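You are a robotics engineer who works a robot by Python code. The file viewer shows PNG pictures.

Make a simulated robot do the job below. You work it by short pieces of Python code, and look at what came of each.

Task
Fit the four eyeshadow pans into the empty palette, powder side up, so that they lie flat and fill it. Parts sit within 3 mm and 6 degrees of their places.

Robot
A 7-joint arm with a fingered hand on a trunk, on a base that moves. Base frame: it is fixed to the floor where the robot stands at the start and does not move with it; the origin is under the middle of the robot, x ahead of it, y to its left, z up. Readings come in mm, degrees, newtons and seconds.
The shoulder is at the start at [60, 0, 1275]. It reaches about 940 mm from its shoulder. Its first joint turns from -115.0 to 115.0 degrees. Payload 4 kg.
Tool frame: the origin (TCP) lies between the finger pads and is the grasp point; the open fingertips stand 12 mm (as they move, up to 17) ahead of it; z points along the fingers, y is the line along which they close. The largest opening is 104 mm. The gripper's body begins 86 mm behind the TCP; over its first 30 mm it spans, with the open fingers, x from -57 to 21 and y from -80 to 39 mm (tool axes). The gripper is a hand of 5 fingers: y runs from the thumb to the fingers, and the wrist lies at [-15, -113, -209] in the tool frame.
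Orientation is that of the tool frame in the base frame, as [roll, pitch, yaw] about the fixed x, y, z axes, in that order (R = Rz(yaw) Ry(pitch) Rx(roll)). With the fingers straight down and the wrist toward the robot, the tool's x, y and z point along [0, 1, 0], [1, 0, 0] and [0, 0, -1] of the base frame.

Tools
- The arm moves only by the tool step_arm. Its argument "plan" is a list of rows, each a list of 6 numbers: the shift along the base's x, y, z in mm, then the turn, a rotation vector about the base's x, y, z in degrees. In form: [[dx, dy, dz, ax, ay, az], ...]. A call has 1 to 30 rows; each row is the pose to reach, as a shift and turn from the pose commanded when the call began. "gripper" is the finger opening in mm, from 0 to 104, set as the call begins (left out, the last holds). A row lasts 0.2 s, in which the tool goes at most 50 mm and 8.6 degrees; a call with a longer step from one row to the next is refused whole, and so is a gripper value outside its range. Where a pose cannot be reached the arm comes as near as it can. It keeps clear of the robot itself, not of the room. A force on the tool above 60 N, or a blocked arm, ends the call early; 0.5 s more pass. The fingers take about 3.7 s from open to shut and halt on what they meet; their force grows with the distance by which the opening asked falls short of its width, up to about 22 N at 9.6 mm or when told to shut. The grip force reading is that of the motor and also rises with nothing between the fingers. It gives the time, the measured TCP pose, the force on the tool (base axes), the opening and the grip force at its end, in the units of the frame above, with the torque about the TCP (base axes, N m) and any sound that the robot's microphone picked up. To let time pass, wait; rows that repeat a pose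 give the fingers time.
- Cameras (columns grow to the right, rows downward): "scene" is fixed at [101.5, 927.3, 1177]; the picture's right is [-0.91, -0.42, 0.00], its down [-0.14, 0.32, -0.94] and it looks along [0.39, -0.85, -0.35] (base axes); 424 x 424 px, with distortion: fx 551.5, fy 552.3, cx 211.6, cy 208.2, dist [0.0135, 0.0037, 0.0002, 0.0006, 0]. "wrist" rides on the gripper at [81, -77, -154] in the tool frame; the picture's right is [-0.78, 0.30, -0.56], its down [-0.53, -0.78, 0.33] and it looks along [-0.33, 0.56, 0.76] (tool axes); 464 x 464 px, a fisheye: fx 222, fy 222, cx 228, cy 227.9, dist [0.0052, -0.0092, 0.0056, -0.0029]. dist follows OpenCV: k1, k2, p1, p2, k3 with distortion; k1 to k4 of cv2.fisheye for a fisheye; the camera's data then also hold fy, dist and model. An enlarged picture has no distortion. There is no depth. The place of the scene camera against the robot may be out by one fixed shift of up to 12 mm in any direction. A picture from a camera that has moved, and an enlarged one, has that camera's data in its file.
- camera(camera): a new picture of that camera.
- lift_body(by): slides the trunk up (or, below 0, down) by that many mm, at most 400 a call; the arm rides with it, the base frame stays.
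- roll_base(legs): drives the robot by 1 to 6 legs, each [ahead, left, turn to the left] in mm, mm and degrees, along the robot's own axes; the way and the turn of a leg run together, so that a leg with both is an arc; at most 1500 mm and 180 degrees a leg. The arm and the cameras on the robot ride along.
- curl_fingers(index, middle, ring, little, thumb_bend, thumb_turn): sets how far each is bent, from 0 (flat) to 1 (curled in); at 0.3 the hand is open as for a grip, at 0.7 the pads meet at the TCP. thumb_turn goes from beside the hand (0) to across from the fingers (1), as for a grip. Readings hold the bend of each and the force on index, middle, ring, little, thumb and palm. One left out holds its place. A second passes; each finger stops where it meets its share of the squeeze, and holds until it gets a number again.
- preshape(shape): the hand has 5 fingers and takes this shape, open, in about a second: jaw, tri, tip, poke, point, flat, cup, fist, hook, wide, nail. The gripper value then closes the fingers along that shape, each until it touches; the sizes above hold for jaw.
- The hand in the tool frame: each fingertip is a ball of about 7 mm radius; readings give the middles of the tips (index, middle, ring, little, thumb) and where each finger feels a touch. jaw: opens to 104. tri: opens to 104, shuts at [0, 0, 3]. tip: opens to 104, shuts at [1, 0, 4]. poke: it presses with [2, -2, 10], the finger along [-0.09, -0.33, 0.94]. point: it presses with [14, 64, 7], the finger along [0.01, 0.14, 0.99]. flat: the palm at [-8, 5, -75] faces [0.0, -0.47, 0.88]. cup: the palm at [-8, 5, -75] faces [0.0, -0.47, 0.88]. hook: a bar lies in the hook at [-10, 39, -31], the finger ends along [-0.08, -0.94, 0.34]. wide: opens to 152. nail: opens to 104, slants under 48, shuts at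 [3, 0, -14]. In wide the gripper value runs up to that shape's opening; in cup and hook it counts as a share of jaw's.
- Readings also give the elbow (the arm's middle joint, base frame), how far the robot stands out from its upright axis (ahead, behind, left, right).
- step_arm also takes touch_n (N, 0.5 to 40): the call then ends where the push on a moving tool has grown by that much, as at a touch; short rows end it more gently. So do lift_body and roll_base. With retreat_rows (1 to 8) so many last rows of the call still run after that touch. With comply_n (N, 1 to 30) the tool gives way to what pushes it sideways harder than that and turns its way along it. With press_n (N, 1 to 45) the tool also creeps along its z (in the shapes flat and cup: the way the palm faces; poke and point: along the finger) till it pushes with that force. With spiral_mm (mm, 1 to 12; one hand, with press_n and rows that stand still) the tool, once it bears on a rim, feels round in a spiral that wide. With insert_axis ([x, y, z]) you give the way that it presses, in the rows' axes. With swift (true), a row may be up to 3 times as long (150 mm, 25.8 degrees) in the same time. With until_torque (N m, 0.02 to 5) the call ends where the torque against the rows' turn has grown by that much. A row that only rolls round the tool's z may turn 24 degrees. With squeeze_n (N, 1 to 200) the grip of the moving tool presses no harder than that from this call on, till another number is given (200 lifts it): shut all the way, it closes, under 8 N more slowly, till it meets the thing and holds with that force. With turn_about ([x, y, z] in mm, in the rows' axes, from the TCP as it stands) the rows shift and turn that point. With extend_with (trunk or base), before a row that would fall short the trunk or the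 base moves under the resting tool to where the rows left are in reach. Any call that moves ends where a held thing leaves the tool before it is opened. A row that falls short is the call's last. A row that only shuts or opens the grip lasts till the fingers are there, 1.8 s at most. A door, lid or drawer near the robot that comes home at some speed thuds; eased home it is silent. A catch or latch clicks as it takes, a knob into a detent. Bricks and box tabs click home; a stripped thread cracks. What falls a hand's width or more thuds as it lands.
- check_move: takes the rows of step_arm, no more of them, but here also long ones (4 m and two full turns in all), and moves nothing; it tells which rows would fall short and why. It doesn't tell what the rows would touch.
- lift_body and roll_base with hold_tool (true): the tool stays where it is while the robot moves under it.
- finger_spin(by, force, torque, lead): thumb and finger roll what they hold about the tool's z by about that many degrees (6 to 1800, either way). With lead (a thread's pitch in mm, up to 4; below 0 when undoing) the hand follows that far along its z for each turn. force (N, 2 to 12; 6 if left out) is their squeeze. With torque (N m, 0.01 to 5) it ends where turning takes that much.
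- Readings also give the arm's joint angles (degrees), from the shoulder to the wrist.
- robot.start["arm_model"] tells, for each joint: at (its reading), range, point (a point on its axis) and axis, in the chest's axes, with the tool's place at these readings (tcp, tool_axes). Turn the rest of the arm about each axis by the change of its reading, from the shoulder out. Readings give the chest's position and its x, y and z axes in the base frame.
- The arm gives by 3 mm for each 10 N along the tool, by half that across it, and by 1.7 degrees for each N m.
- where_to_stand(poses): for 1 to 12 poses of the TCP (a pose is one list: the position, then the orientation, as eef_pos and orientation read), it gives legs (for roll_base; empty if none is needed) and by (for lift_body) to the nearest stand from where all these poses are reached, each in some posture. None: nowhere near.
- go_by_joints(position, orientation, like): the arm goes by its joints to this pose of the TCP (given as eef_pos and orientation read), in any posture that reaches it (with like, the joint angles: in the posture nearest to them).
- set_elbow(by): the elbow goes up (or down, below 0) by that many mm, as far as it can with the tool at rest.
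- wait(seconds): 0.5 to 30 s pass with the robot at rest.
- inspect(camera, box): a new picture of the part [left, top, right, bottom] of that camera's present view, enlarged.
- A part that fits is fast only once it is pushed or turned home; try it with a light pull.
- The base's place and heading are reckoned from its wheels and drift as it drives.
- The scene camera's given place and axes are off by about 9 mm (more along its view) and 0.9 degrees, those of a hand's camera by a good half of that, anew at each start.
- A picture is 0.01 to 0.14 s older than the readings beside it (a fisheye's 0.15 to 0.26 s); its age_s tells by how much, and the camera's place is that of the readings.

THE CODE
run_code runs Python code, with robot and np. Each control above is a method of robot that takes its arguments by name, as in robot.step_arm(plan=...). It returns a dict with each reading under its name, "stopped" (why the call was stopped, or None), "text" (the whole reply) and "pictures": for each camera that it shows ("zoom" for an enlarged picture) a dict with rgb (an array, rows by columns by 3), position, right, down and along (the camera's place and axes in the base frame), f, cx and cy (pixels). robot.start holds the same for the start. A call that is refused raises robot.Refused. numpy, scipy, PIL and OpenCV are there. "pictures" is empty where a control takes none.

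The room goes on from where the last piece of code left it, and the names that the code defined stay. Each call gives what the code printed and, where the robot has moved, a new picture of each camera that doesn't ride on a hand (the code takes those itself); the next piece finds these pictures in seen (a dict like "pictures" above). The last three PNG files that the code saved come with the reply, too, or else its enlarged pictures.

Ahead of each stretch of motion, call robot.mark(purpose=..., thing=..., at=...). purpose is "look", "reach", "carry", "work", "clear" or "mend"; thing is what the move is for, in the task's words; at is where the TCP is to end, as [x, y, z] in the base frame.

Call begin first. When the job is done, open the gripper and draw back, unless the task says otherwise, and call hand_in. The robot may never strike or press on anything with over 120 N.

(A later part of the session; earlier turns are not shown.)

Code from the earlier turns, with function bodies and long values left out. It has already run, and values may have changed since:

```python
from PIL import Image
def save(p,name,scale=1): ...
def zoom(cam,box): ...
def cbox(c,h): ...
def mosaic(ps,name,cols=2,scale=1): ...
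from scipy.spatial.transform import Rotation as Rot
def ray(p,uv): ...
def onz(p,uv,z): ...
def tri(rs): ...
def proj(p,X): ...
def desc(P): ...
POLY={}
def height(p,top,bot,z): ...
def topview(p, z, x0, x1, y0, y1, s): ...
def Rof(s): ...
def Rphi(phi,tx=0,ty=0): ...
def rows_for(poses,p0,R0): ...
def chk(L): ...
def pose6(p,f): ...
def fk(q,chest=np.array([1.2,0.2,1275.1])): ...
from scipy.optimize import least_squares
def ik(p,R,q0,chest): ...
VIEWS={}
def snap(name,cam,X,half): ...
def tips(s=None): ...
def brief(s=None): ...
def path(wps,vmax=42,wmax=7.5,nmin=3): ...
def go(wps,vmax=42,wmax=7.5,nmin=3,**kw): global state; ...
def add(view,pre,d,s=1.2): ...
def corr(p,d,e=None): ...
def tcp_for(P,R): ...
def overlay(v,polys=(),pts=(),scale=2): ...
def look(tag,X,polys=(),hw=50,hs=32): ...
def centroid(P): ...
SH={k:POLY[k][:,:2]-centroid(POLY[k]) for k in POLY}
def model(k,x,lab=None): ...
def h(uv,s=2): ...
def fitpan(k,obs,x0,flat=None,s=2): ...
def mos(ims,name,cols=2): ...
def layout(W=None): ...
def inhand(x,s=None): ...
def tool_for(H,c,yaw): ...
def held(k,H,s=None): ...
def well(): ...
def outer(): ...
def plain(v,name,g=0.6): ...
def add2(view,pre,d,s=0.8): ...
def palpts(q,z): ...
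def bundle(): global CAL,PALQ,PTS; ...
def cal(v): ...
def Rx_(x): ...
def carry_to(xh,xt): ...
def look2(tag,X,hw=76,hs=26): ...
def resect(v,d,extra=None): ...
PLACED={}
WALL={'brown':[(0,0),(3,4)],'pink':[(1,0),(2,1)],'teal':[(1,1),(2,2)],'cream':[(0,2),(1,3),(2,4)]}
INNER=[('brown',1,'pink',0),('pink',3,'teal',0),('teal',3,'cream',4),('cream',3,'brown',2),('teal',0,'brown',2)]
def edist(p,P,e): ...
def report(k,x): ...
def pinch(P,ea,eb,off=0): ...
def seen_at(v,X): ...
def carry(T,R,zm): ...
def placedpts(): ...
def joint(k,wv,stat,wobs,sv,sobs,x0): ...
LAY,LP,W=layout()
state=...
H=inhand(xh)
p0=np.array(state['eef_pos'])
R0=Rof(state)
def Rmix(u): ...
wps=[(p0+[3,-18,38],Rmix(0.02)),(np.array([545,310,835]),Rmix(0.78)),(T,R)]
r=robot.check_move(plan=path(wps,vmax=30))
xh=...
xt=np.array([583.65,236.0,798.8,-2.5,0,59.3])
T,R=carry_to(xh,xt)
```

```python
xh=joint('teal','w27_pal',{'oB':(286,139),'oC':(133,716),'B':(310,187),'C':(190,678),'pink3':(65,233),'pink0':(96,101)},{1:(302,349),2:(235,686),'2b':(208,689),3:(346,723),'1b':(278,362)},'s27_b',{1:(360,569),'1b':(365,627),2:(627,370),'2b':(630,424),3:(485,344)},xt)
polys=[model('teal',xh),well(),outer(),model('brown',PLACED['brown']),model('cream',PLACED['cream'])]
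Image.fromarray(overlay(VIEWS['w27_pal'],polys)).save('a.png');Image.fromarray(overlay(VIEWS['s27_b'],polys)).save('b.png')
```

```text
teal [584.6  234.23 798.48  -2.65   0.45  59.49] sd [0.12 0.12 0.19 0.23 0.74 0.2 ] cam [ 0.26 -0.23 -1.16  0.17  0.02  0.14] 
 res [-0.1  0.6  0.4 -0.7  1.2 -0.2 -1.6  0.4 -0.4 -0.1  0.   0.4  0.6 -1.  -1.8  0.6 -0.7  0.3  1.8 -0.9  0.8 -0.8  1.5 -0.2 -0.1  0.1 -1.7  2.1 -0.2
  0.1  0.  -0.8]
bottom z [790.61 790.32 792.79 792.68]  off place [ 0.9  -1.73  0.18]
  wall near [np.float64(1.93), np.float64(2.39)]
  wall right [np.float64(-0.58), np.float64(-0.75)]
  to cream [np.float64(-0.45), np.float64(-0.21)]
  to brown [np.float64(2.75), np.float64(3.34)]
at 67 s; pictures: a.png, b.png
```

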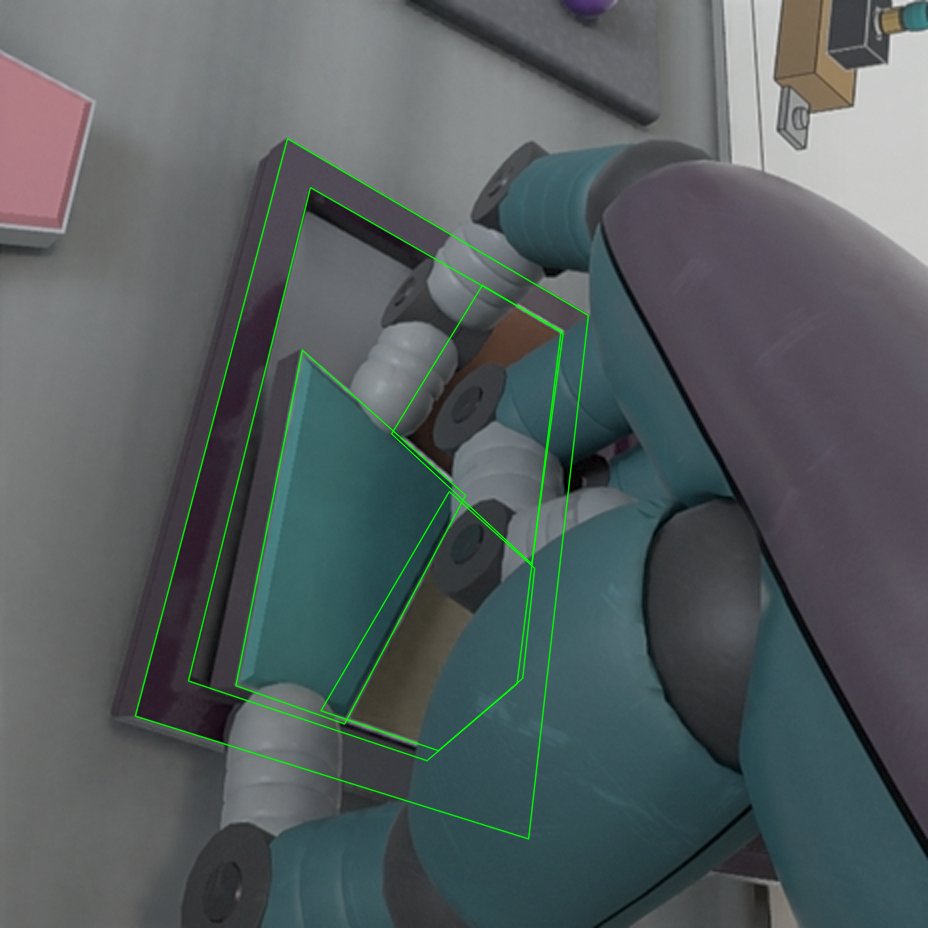

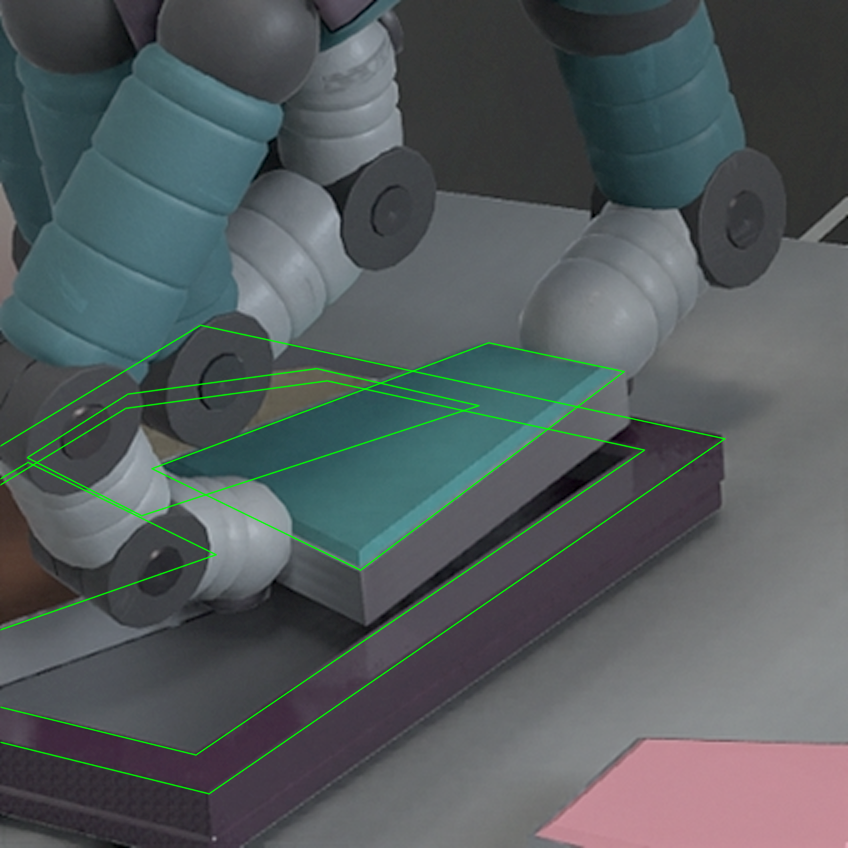

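```python
state=robot.step_arm(plan=[[-0.4,0.8,-0.1,0,0,0],[-0.8,1.55,-0.4,0,0,0],[-0.8,1.6,-0.5,0,0,0]]);brief();print(state.get('touch'))
look2('28',[586,235,800],hs=30)
```

```text
t 67.5 stop None pos [584.4, 231.8, 783.3] ori [-176.5, 1.5, 168.6] F [0.0, -0.1, -0.3] gap 43.3 grip 7.7 ff [8.2, 0.1, 0.0, 0.0, 8.0, 0.0]
  tips tool [[0.6, 29.3, -13.3], [1.8, -30.1, -13.7]] base [[589.5, 261.4, 794.8], [576.5, 203.6, 798.8]] q [22.8, 81.8, 67.3, 80.8, -58.3, 39.3, -36.8]
[[1.8, 25.5, -14.3], None, None, None, [1.6, -23.9, -13.0]]
at 67 s; pictures: scene, a.png, b.png
```

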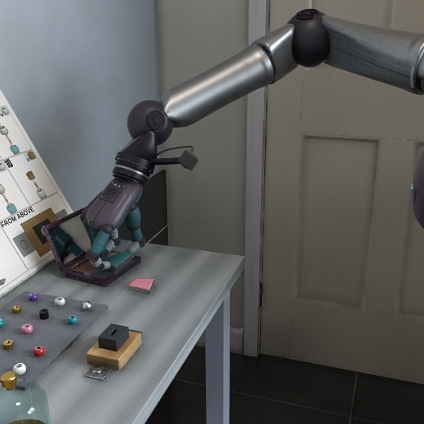

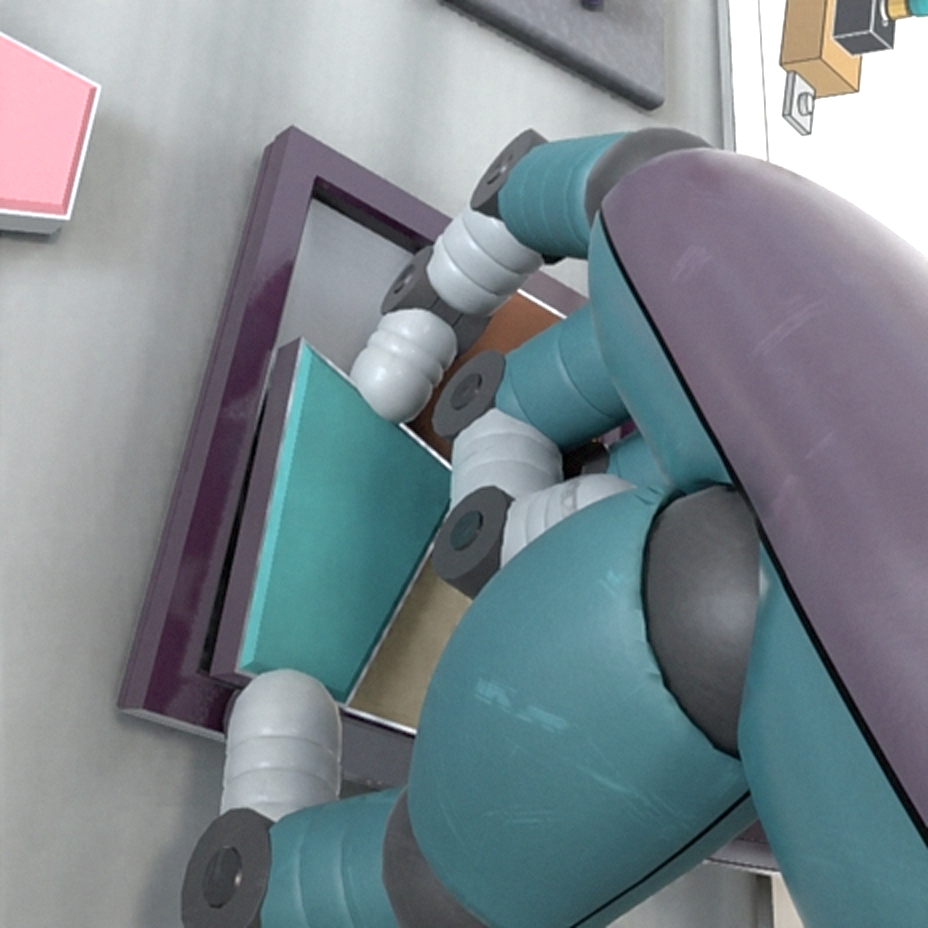

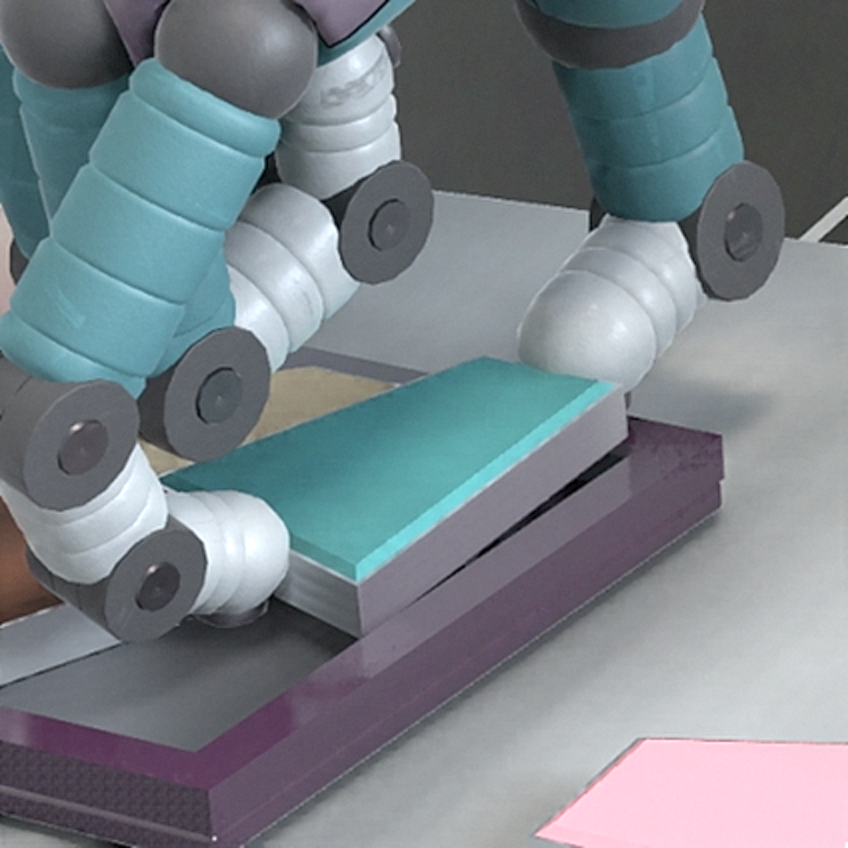

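```python
xh=joint('teal','w28_pal',{'oB':(292,125),'oC':(141,708),'B':(316,175),'C':(198,669),'pink3':(69,220),'pink0':(101,86)},{1:(302,336),2:(235,672),'2b':(208,675),3:(346,709),'1b':(278,349)},'s28_b',{1:(356,583),2:(624,383),'2b':(627,437),3:(482,356)},xt)
B=np.array([model('teal',xh,f'{i}b') for i in range(4)])
if min(edist(B[2],W,2),edist(B[3],W,2))>0.45:
    robot.mark(purpose='clear',thing='teal eyeshadow pan',at=list(state['eef_pos']))
    state=robot.step_arm(plan=[[0,0,0,0,0,0],[0,0,1,0,0,0],[0,0,3,0,0,0]],gripper=52);brief();print(state.get('touch'))
    look2('29',[586,235,798],hs=30)
```

```text
teal [584.47 234.85 797.07  -2.67   0.32  59.51] sd [0.13 0.13 0.19 0.26 0.73 0.23] cam [-0.2   0.32  0.18  0.   -0.    0.04] 
 res [ 0.5  0.4  1.1 -0.3  2.1 -0.1 -1.1  0.3  0.2 -0.4  1.6  0.5 -0.9  0.8  0.2  0.5  2.8 -0.4  0.3 -0.4 -0.5 -1.2 -0.6 -0.9 -3.6  1.6  0.4  0.7 -0.2
  0.5]
bottom z [789.24 788.87 791.36 791.3 ]  off place [ 0.77 -1.1   0.2 ]
  wall near [np.float64(1.78), np.float64(2.26)]
  wall right [np.float64(0.03), np.float64(-0.13)]
  to cream [np.float64(-0.09), np.float64(0.17)]
  to brown [np.float64(2.2), np.float64(2.8)]
at 67 s; pictures: none, as the robot has not moved
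```

```python
state=robot.step_arm(plan=[[-0.6,1.0,0.2,0,0,0],[-0.6,1.0,0.2,0,0,0]]);brief();print(state.get('touch'))
look2('29',[586,235,800],hs=30)
```

```text
t 67.9 stop None pos [583.5, 232.7, 783.4] ori [-176.5, 1.5, 168.6] F [-1.2, -0.1, -1.0] gap 43.3 grip 7.6 ff [8.2, 0.0, 0.1, 0.0, 8.0, 0.0]
  tips tool [[0.6, 29.3, -13.3], [1.8, -30.1, -13.7]] base [[588.6, 262.3, 794.9], [575.6, 204.5, 798.9]] q [22.7, 81.7, 67.3, 80.9, -58.3, 39.2, -36.6]
[[2.0, 25.4, -14.0], None, None, None, [1.9, -24.0, -13.3]]
at 68 s; pictures: scene, a.png, b.png
```

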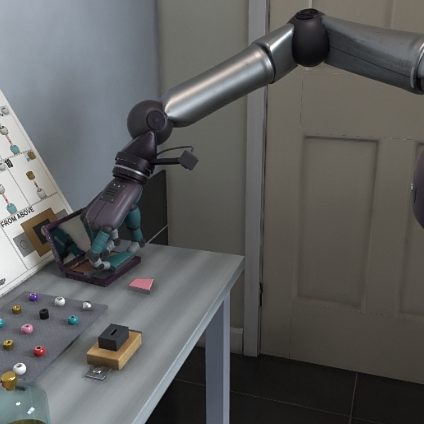

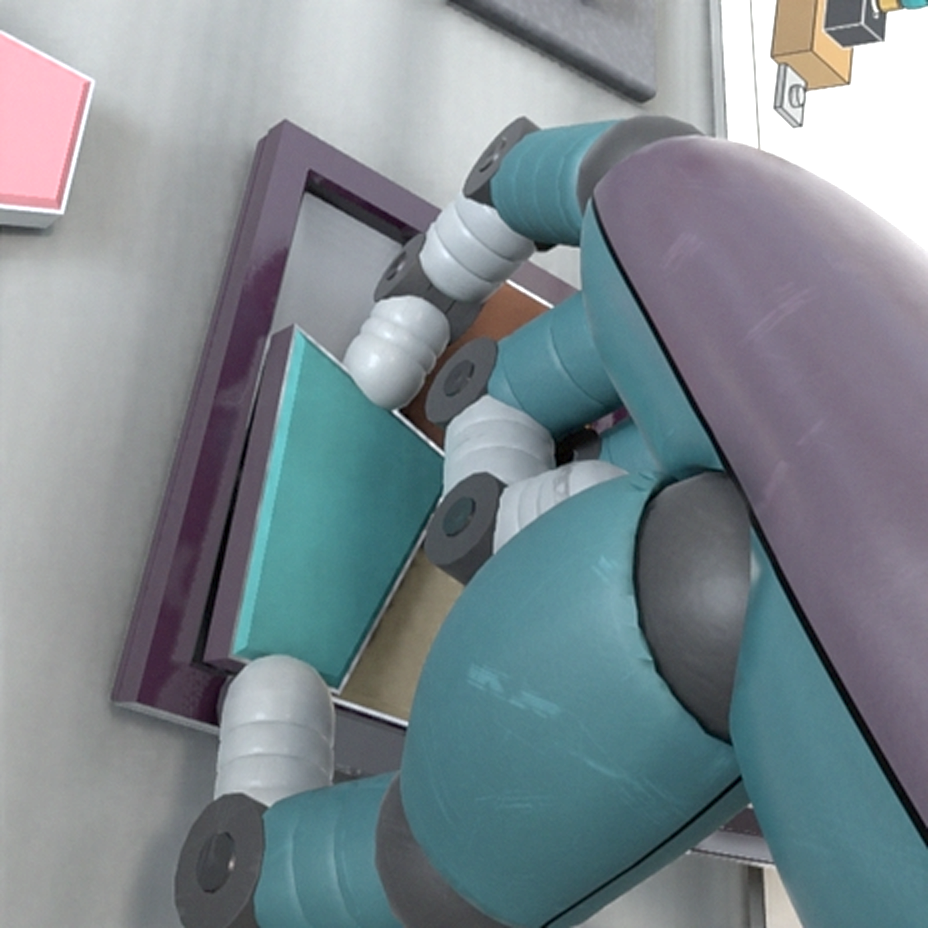

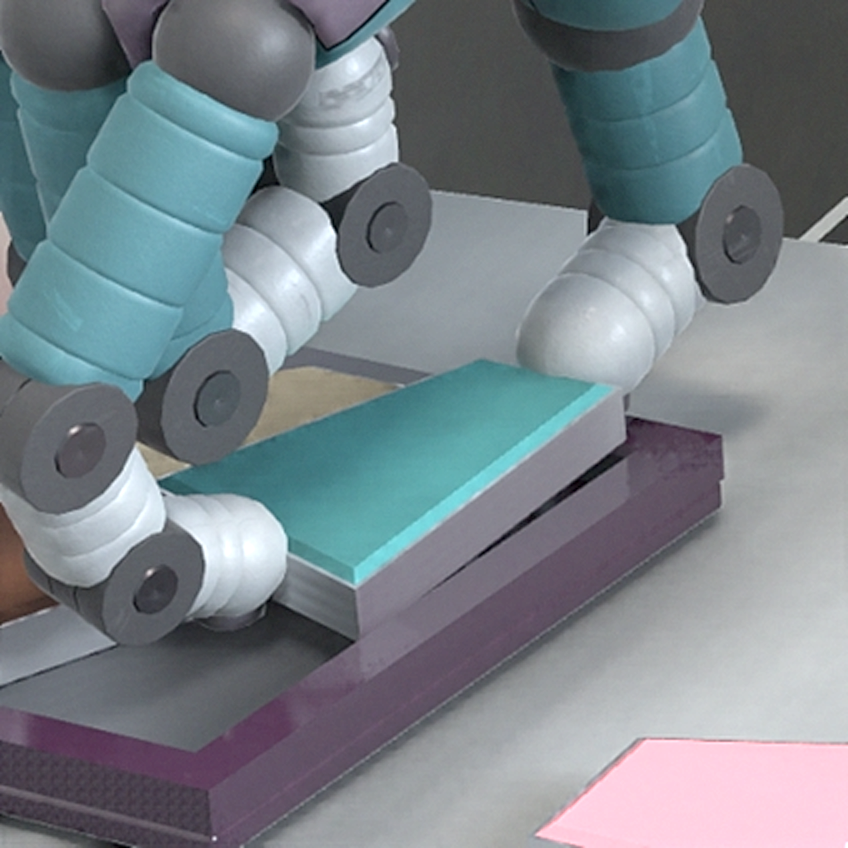

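```python
xh=joint('teal','w29_pal',{'oB':(285,119),'oC':(134,701),'B':(309,169),'C':(191,662),'pink3':(63,213),'pink0':(95,80)},{1:(295,323),2:(228,658),'2b':(201,661),3:(339,695),'1b':(271,336)},'s29_b',{1:(354,587),2:(622,386),'2b':(625,440),3:(480,359)},xt)
B=np.array([model('teal',xh,f'{i}b') for i in range(4)])
if min(edist(B[2],W,2),edist(B[3],W,2))>0.45:
    robot.mark(purpose='clear',thing='teal eyeshadow pan',at=list(state['eef_pos']))
    state=robot.step_arm(plan=[[0,0,0.5,0,0,0],[0,0,2,0,0,0],[0,0,4,0,0,0]],gripper=52);brief();print(state.get('touch'))
    look2('30',[586,235,798],hs=30)
```

```text
teal [584.14 235.84 797.15  -2.7    0.26  59.52] sd [0.13 0.12 0.19 0.26 0.74 0.23] cam [ 0.05  0.73 -0.68  0.01  0.03 -0.04] 
 res [ 0.3  0.4  1.2 -0.4  2.2 -0.1 -1.3  0.2  0.1 -0.3  1.4  0.3 -0.9  0.8  0.1  0.5  2.6 -0.5  0.5 -0.7 -0.2 -0.7 -0.4 -1.4 -3.4  2.   0.3  1.1 -0.3
  0.2]
bottom z [789.34 788.92 791.44 791.39]  off place [ 0.44 -0.12  0.21]
  wall near [np.float64(1.42), np.float64(1.91)]
  wall right [np.float64(0.99), np.float64(0.83)]
  to cream [np.float64(0.61), np.float64(0.87)]
  to brown [np.float64(1.38), np.float64(1.99)]
t 69.6 stop None pos [584.1, 234.2, 787.9] ori [-176.5, 1.5, 168.6] F [-0.5, 0.4, -0.2] gap 52.6 grip 0.0 ff [0.0, 0.0, 0.0, 0.0, 0.0, 0.1]
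  tips tool [[0.3, 33.8, -10.4], [-0.2, -33.4, -11.2]] base [[590.4, 268.0, 796.2], [577.5, 202.2, 801.1]] q [22.7, 81.3, 67.5, 81.0, -58.1, 39.4, -36.5]
None
at 70 s; pictures: scene, a.png, b.png
```

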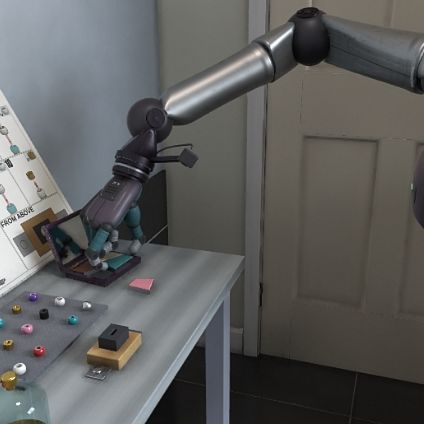

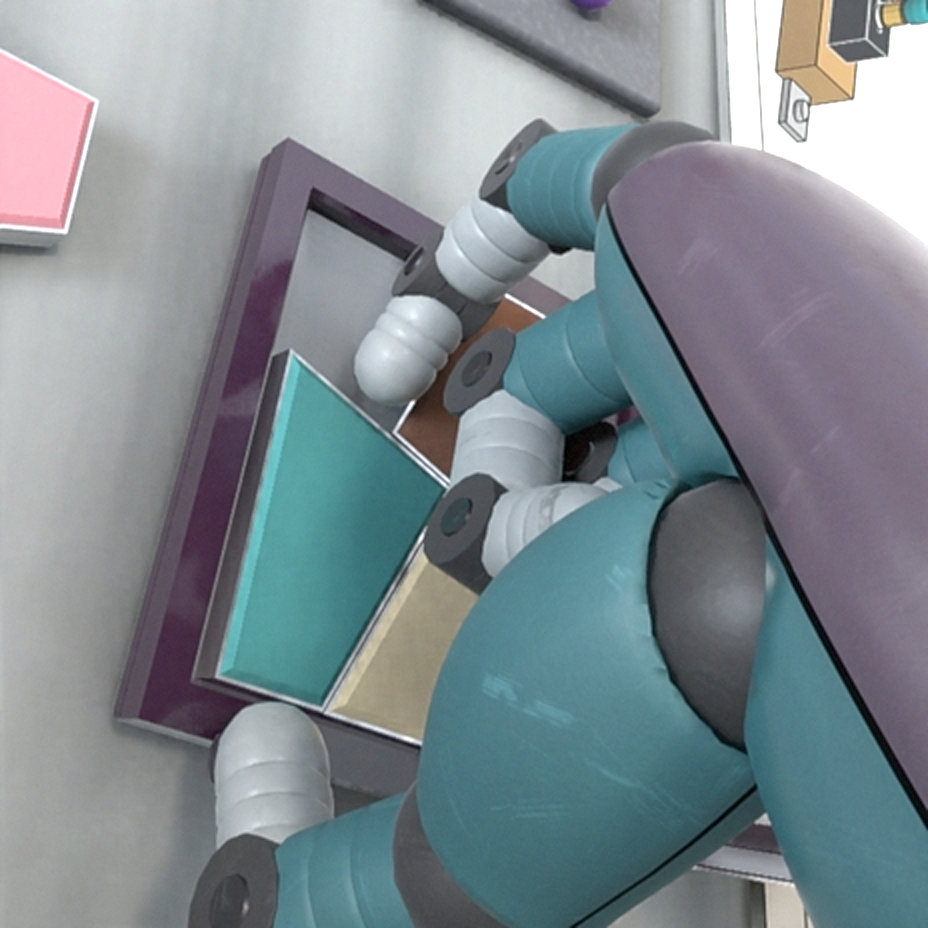

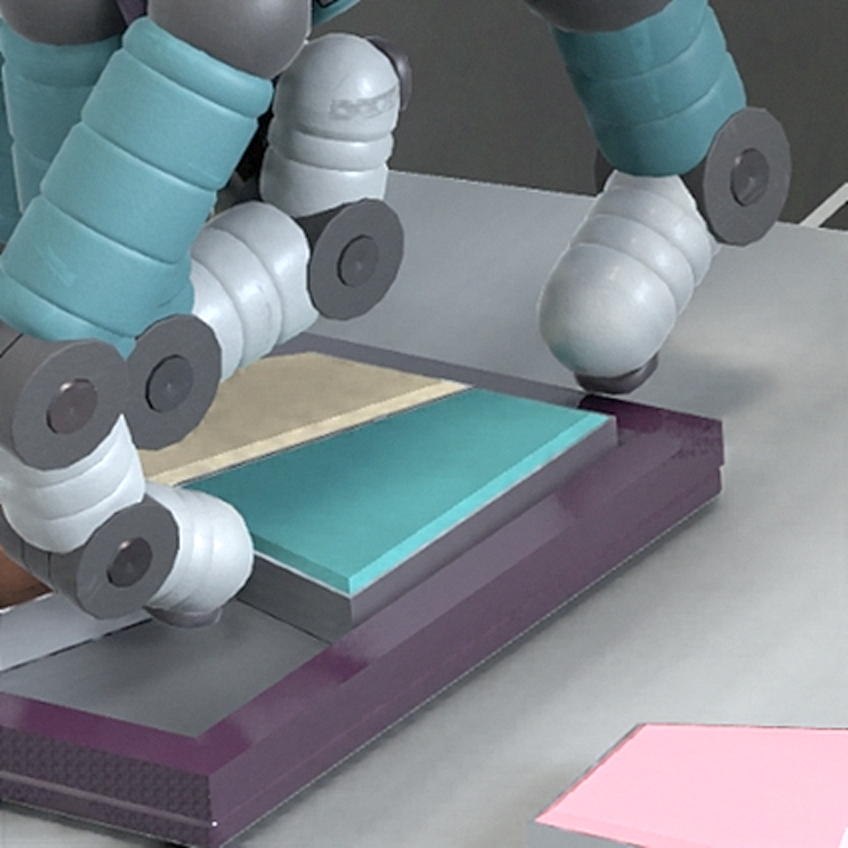

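```python
PLACED['teal']=joint('teal','w30_pal',{'oB':(289,137),'oC':(136,719),'B':(313,186),'C':(192,680),'pink3':(67,234),'pink0':(99,101),'Pbrown2':(393,432)},{1:(289,348),2:(213,680),3:(324,713),'2b':(196,682)},'s30_b',{1:(351,598),2:(615,417),3:(476,388)},np.array([584,236,792.4,0,0,59.3]))
G,phi=pinch(POLY['pink'],0,2,0);print(seen_at('w30_pal',np.r_[G,787.5]))
PIN=np.array([1.0,-0.5,-14.6])
R=Rphi(phi,0,0);T=tcp_for([G[0],G[1],788],R);print(T)
if abs(PLACED['teal'][2]-792.4)<0.8:
    p0=np.array(state['eef_pos']);R0=Rof(state)
    robot.mark(purpose='reach',thing='pink eyeshadow pan',at=T.tolist())
    go([(p0+[0,0,20],R0),(np.array([535,265,808]),Rphi(94,0,0)),(T+[0,0,19],R)],vmax=20,wmax=5,gripper=38)
    a=snap('w31_pink','wrist',[514,277,795],52);b=snap('s31_pink','scene',[560,265,780],60)
    plain(a,'a.png');plain(b,'b.png');mos([overlay(v,[POLY['pink']],tips(),1) for v in (a,b)],'m.png')
```

```text
teal [585.12 235.86 792.63   0.41  -0.9   60.36] sd [0.15 0.13 0.21 0.37 1.01 0.26] cam [ 0.04 -0.78 -0.07  0.16 -0.01  0.01] 
 res [ 0.8  0.7  3.5 -0.2  0.3  0.6 -1.2 -1.4  2.   0.3 -0.4  1.1  0.8 -0.3  0.3 -0.1  0.4 -1.1 -0.7 -0.2 -2.   1.5  0.   0.3 -0.5 -0.4  0.   0.1]
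bottom z [786.08 785.59 785.2  785.5 ]  off place [ 1.42 -0.1   1.04]
  wall near [np.float64(2.14), np.float64(3.4)]
  wall right [np.float64(1.21), np.float64(1.33)]
  to cream [np.float64(-0.58), np.float64(0.36)]
  to brown [np.float64(0.37), np.float64(1.53)]
  e0/e2 G [512.83 277.56] phi 99.3 width 30.9 half wedge 10.1 to corners [19.55 19.3  12.65 16.99] at [510.33 292.82] [515.34 262.3 ]
[513.28 276.21 787.5 ]
[513.74 278.22 773.4 ]
t 72.0 stop None pos [513.8, 278.9, 793.2] ori [179.9, 0.0, -170.5] F [0.3, -0.3, -0.3] gap 37.7 grip 0.0 ff [0.1, 0.0, 0.0, 0.0, 0.1, 0.0]
  tips tool [[1.8, 25.6, -12.6], [1.5, -26.7, -15.4]] base [[507.8, 303.8, 805.8], [516.7, 252.3, 808.6]] q [21.7, 86.5, 74.0, 84.6, -54.8, 47.7, -53.0]
at 72 s; pictures: scene, a.png, b.png, m.png
```

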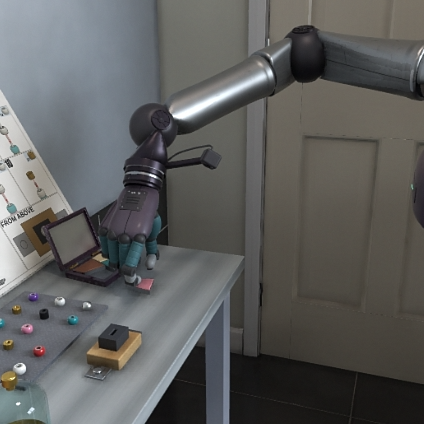

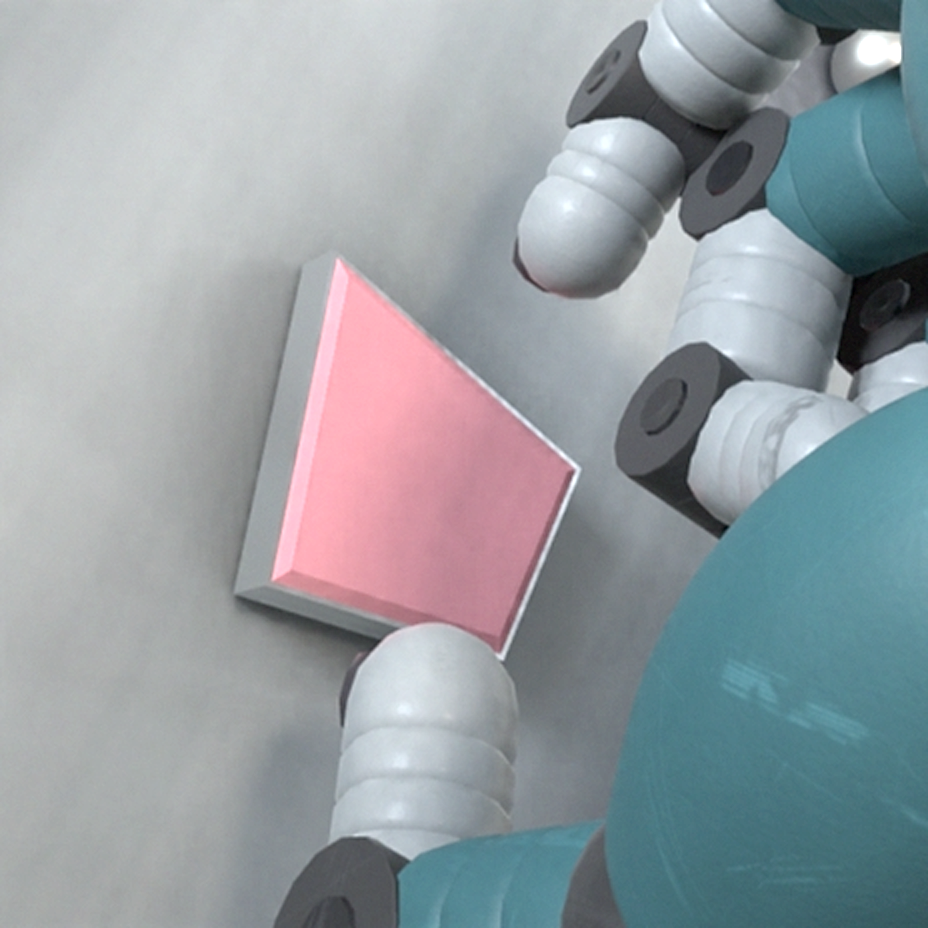

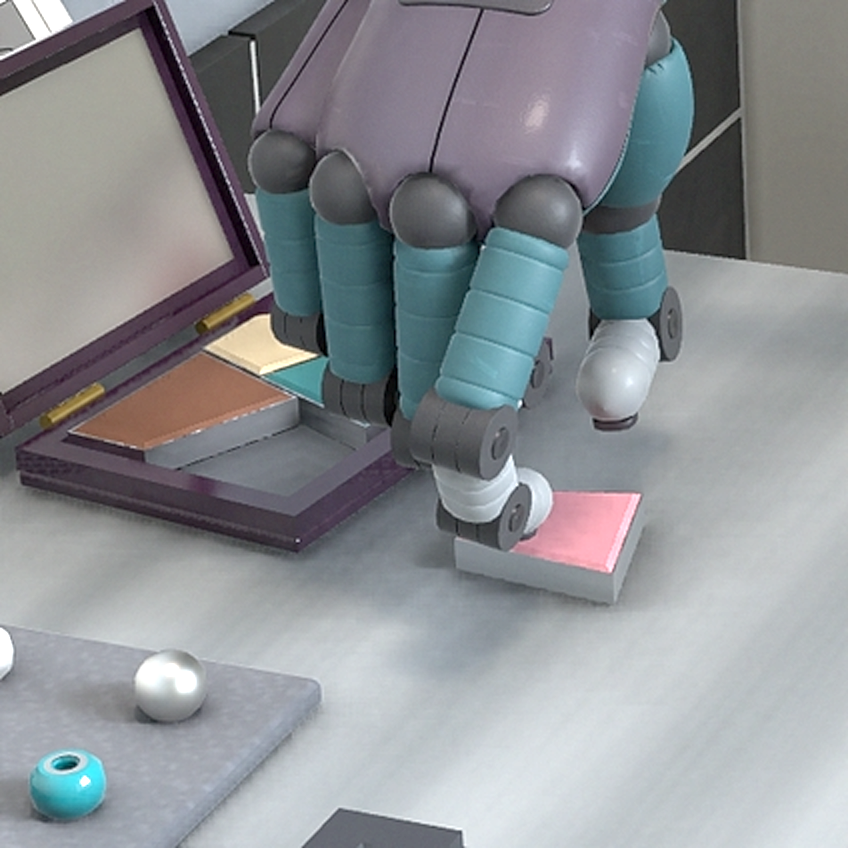

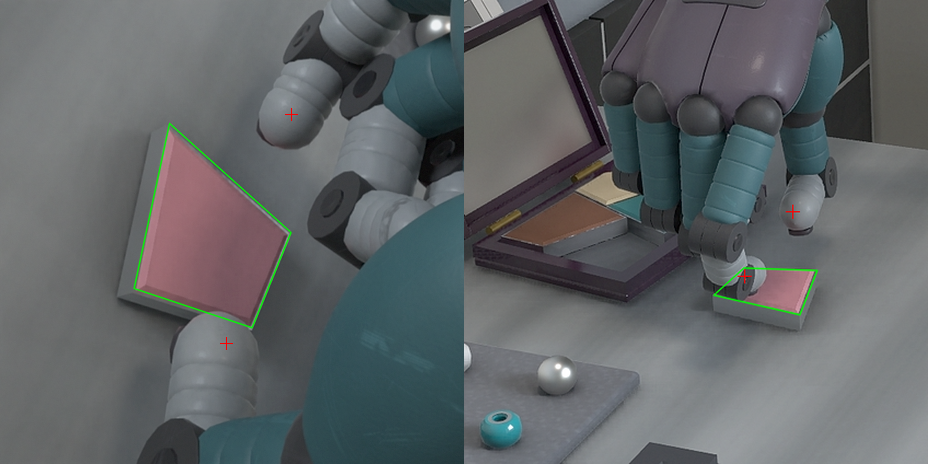

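```python
xp=fitpan('pink',{'w31_pink':{0:(582,468),1:(335,250),2:(266,584),3:(503,660),'2b':(233,595),'1b':(302,266)}},[512,277,787.6,0,0,0],flat=787.6)
G,phi=pinch(model('pink',xp),0,2,0)
PIN=np.array([1.5,-0.5,-14.4])
R=Rphi(phi,0,0);T=tcp_for([G[0],G[1],787.6],R);print(T)
robot.mark(purpose='reach',thing='pink eyeshadow pan',at=T.tolist())
go([(T,R)],vmax=6);print(state.get('touch'))
if min(state['finger forces'][0],state['finger forces'][4])<0.5 and state['force'][2]<3:
    state=robot.step_arm(plan=[[0,0,0,0,0,0]]*3,press_n=4);brief();print(state.get('touch'))
state=robot.step_arm(plan=[[0,0,0,0,0,0]]*3,gripper=0,squeeze_n=8,press_n=4);brief();print(state.get('touch'),state.get('mean force'))
if 24<state['finger_gap']<32 and min(state['finger forces'][0],state['finger forces'][4])>3 and tips()[:,2].mean()<790:
    robot.mark(purpose='carry',thing='pink eyeshadow pan',at=[587,277,787])
    state=robot.step_arm(plan=[[0,0,z,0,0,0] for z in (3,9,18,28)]);brief();print(state.get('touch'))
X=tips().mean(0)
a=snap('w32_pink','wrist',X,50);b=snap('s32_pink','scene',X-[0,0,16],26);plain(a,'a.png');plain(b,'b.png')
```

```text
pink pose [512.77 277.73 787.6    0.     0.     0.56] res [-1.3 -0.3 -0.2  0.8  0.   0.1  0.1 -0.1  0.4 -1.1  0.6  0.9]
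  e0/e2 G [512.92 276.91] phi 99.9 width 30.9 half wedge 10.1 to corners [19.55 19.3  12.65 16.99] at [510.26 292.15] [515.57 261.68]
[514.31 277.66 773.2 ]
t 73.6 stop None pos [512.7, 275.3, 774.1] ori [179.9, 0.0, -170.5] F [0.1, -0.4, 0.7] gap 38.0 grip 0.0 ff [1.6, 0.0, 0.0, 0.0, 0.0, 0.0]
  tips tool [[1.7, 25.9, -14.1], [1.5, -26.7, -15.4]] base [[506.8, 300.5, 788.2], [515.6, 248.7, 789.5]] q [21.5, 88.2, 72.6, 83.8, -55.3, 46.5, -54.3]
[[4.7, 22.9, -5.8], None, None, None, None]
t 74.4 stop None pos [512.6, 275.1, 773.6] ori [179.8, 0.0, -170.4] F [-0.5, 0.9, 3.9] gap 38.1 grip 0.1 ff [2.7, 0.0, 0.1, 0.0, 0.7, 0.0]
  tips tool [[1.6, 26.0, -13.9], [1.6, -26.6, -14.6]] base [[506.7, 300.4, 787.6], [515.5, 248.6, 788.1]] q [21.5, 88.3, 72.6, 83.7, -55.2, 46.5, -54.5]
[[4.4, 22.6, -6.9], None, None, None, [0.0, -25.9, -7.5]]
t 76.3 stop None pos [513.5, 275.7, 773.3] ori [-180.0, -0.2, -170.0] F [0.0, 0.1, 3.9] gap 28.0 grip 8.0 ff [8.8, 0.0, 0.1, 0.0, 8.6, 0.0]
  tips tool [[2.1, 20.4, -13.3], [2.8, -22.1, -14.6]] base [[507.9, 295.4, 786.6], [514.6, 253.5, 787.9]] q [21.3, 88.4, 72.7, 83.3, -55.1, 47.0, -55.0]
[[4.6, 16.4, -13.4], None, None, None, [3.9, -18.7, -11.2]] [-0.2, -0.41, 3.69]
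t 77.7 stop None pos [513.3, 275.5, 799.7] ori [-180.0, -0.2, -169.9] F [0.4, 0.4, -1.1] gap 27.4 grip 3.6 ff [4.1, 0.0, 0.1, 0.0, 4.0, 0.1]
  tips tool [[2.1, 20.4, -13.3], [2.8, -22.1, -14.6]] base [[507.7, 295.2, 813.0], [514.5, 253.3, 814.3]] q [21.8, 85.7, 74.0, 84.4, -53.5, 48.3, -54.0]
[[2.2, 15.9, -14.3], None, None, None, [4.1, -15.5, -14.1]]
at 78 s; pictures: scene, a.png, b.png
```

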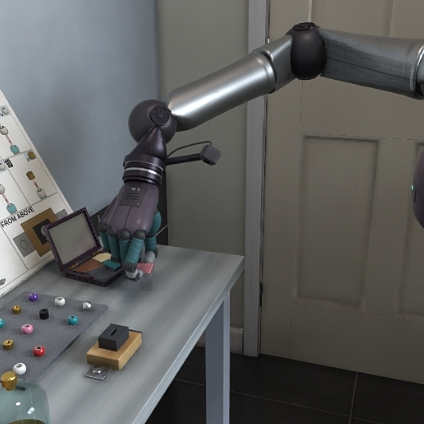

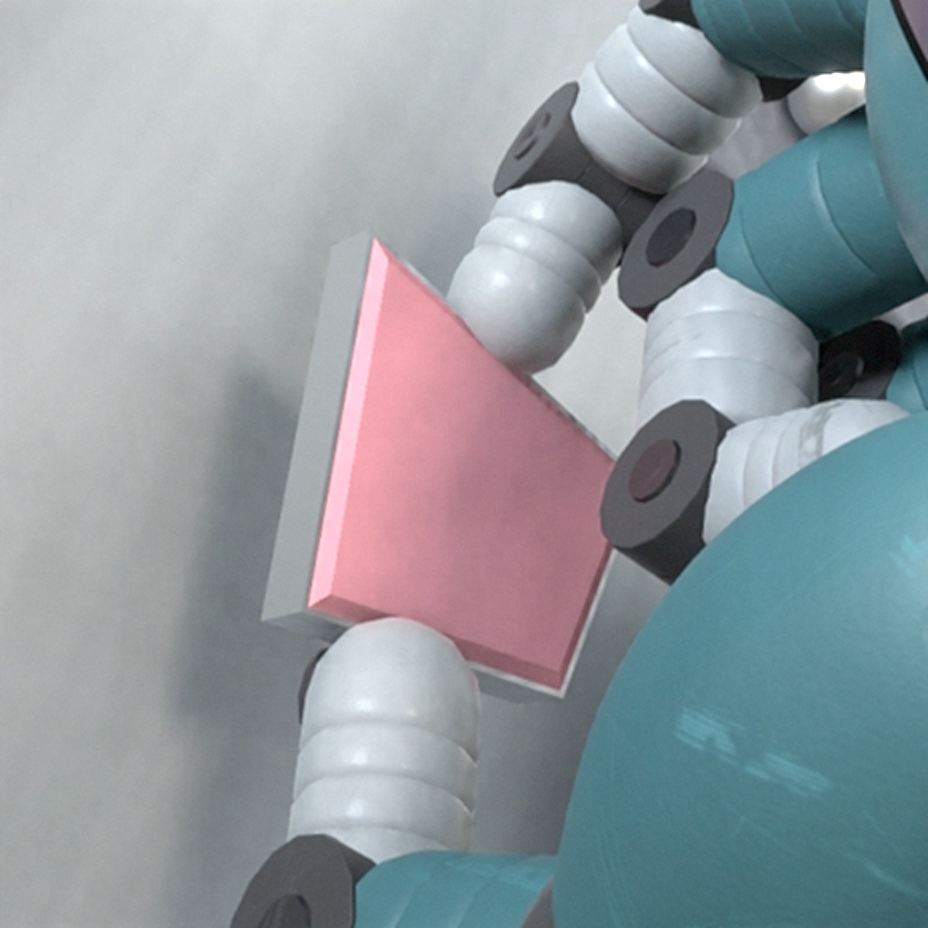

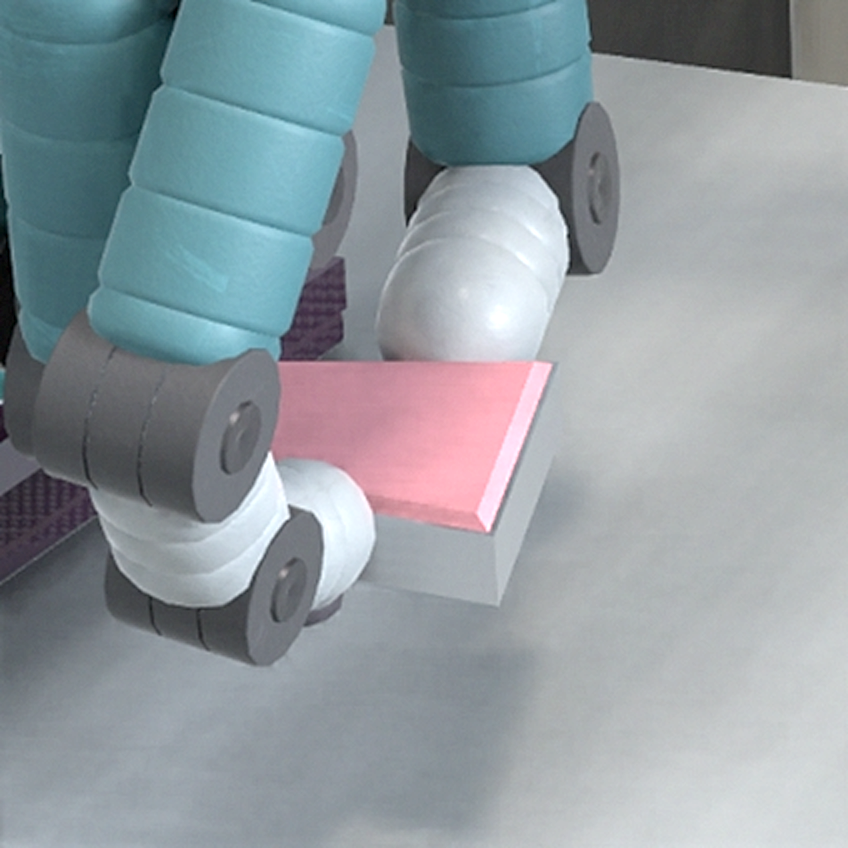

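```python
xh=fitpan('pink',{'w32_pink':{1:(370,229),2:(301,611),3:(566,698),'2b':(261,618),'1b':(333,244)},'s32_pink':{1:(494,535),'1b':(498,607),2:(560,363)}},[514,275,814,0,0,0])
H=inhand(xh);print(H[0]);T,R=tool_for(H,[LAY['pink'][0],LAY['pink'][1],809],LAY['pink'][2]);print(T,R.as_euler('xyz',degrees=True))
p0=np.array(state['eef_pos']);R0=Rof(state)
wps=[(np.array([545,277,808]),Rmix(0.55)),(T,R)]
r=robot.check_move(plan=path(wps,vmax=20));print(r['text'])
if 'every row' in r['text']:
    robot.mark(purpose='carry',thing='pink eyeshadow pan',at=(T-[0,0,8]).tolist())
    go(wps,vmax=20);print(state.get('touch'))
    look2('33',[590,275,806],hw=72,hs=36)
```

```text
pink pose [512.73 275.66 812.9    0.83   0.46   1.23] res [ 0.2 -0.3 -0.4 -0.8 -0.3 -1.2 -0.4  0.3 -0.5  1.7 -0.2 -0.1 -0.5 -0.8 -0.5 -0. ]
[  0.57   0.26 -13.19]
[586.47 277.35 795.81] [-179.1     0.11   77.06]
every row is in reach
fingertips at the last pose, as now bent (base frame): [[607.0, 275.0, 808.0], [583.0, 270.0, 850.0], [577.0, 255.0, 858.0], [574.0, 244.0, 863.0], [566.0, 285.0, 810.0]]
t 81.3 stop None pos [586.3, 278.6, 793.6] ori [-178.9, 0.4, 77.1] F [-0.4, 0.1, -0.8] gap 27.4 grip 3.8 ff [4.2, 0.1, 0.0, 0.1, 4.0, 0.0]
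  tips tool [[2.1, 20.4, -13.3], [0.6, -22.5, -14.6]] base [[606.9, 276.1, 806.5], [564.8, 284.2, 808.6]] q [-54.1, 58.5, -28.6, 86.6, -17.5, 17.4, 71.5]
[[2.9, 14.5, -14.2], None, None, None, [3.3, -16.3, -13.1]]
at 81 s; pictures: scene, a.png, b.png
```

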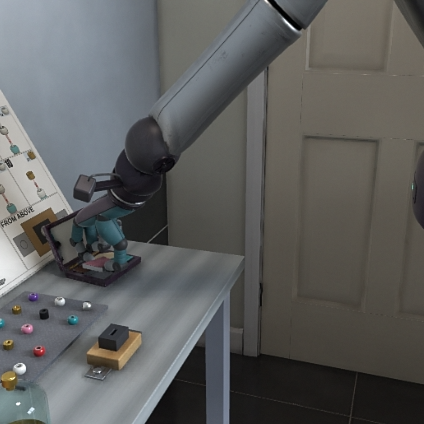

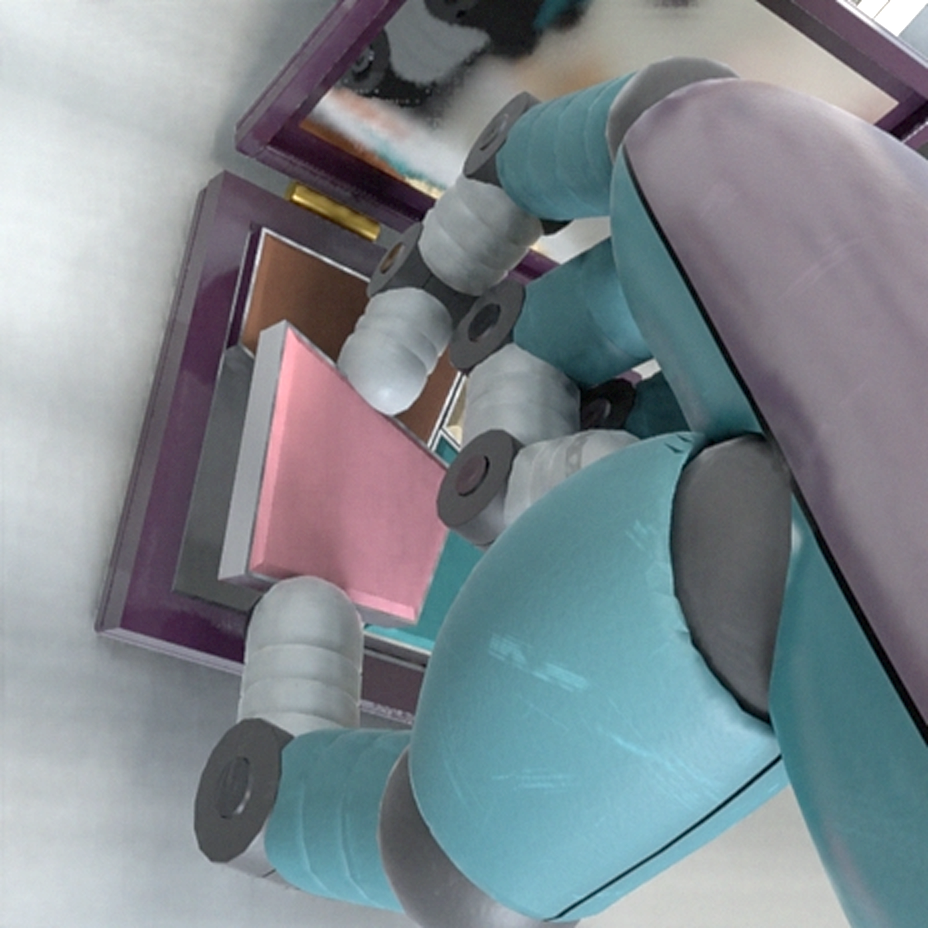

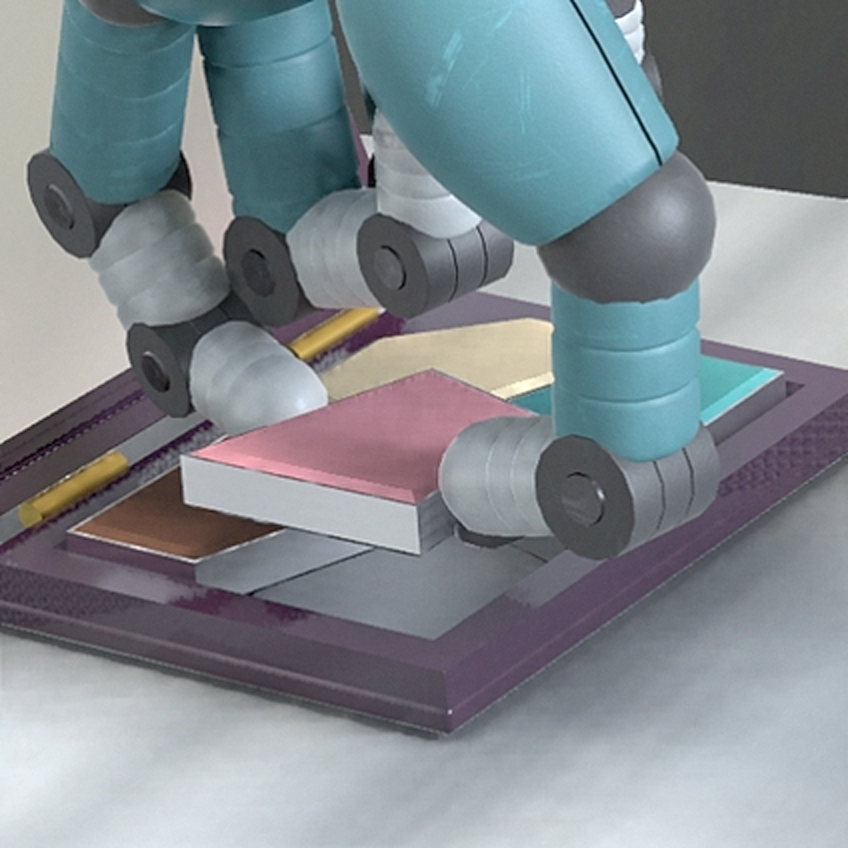

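```python
xt=np.array([587,277.8,808,0,0,-111.8])
xh=joint('pink','w33_pal',{'oA':(224,170),'oB':(117,628),'B':(169,601),'Pbrown0':(263,226),'Pbrown1':(238,344),'Pteal0':(441,430)},{1:(287,319),'1b':(261,331),2:(246,573),'2b':(217,578),3:(418,626)},'s33_b',{0:(433,368),1:(181,454),'1b':(184,505),2:(417,505),'2b':(420,556)},xt)
def gapsof(k,x):
    n=len(SH[k]);B=np.array([model(k,x,f'{i}b') for i in range(n)]);g=[]
    for e,w in WALL[k]: g+=[edist(B[(e+j)%n],W,w) for j in (0,1)]
    for a,e,b,m in INNER+[(b,m,a,e) for a,e,b,m in INNER]:
        if a==k and b in PLACED: g+=[-edist(B[(e+j)%n],model(b,PLACED[b]),m) for j in (0,1)]
    return np.array(g)
s=least_squares(lambda y:gapsof('pink',np.array([y[0],y[1],801.5,0,-3,y[2]]))-y[3],[587,277.8,-111.8,1]);print(s.x)
xt=np.array([s.x[0],s.x[1],801.5,0,-3,s.x[2]]);report('pink',xt)
polys=[model('pink',xh),well(),outer()]+[model(k,PLACED[k]) for k in PLACED]
Image.fromarray(overlay(VIEWS['w33_pal'],polys)).save('a.png');Image.fromarray(overlay(VIEWS['s33_b'],polys)).save('b.png')
```

```text
pink [ 587.72  278.68  808.98    0.58    0.1  -110.37] sd [0.17 0.2  0.21 0.42 0.37 0.27] cam [-0.26 -0.21  2.23 -0.06  0.03 -0.21] 
 res [-0.3 -0.3 -0.2 -0.  -1.1 -0.6  0.4 -0.2 -0.4 -0.9 -0.3  0.2  1.5  0.2  2.2 -1.2  0.2  0.1  0.6 -0.8 -0.6 -0.3  0.4  2.8  0.9 -4.7  0.2  1.1 -0.2
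  1.1  1.1  0.7]
bottom z [801.74 802.08 802.15 801.85]  off place [0.67 0.86 1.44]
  wall left [np.float64(-0.23), np.float64(0.6)]
  wall near [np.float64(1.43), np.float64(2.08)]
  to teal [np.float64(1.92), np.float64(2.4)]
  to brown [np.float64(-0.07), np.float64(1.43)]
[ 586.54  277.94 -111.94    1.07]
bottom z [794.85 795.64 793.69 793.63]  off place [-0.52  0.11 -0.14]
  wall left [np.float64(1.19), np.float64(1.0)]
  wall near [np.float64(1.11), np.float64(0.94)]
  to teal [np.float64(1.21), np.float64(1.01)]
  to brown [np.float64(0.81), np.float64(1.26)]
at 81 s; pictures: a.png, b.png
```

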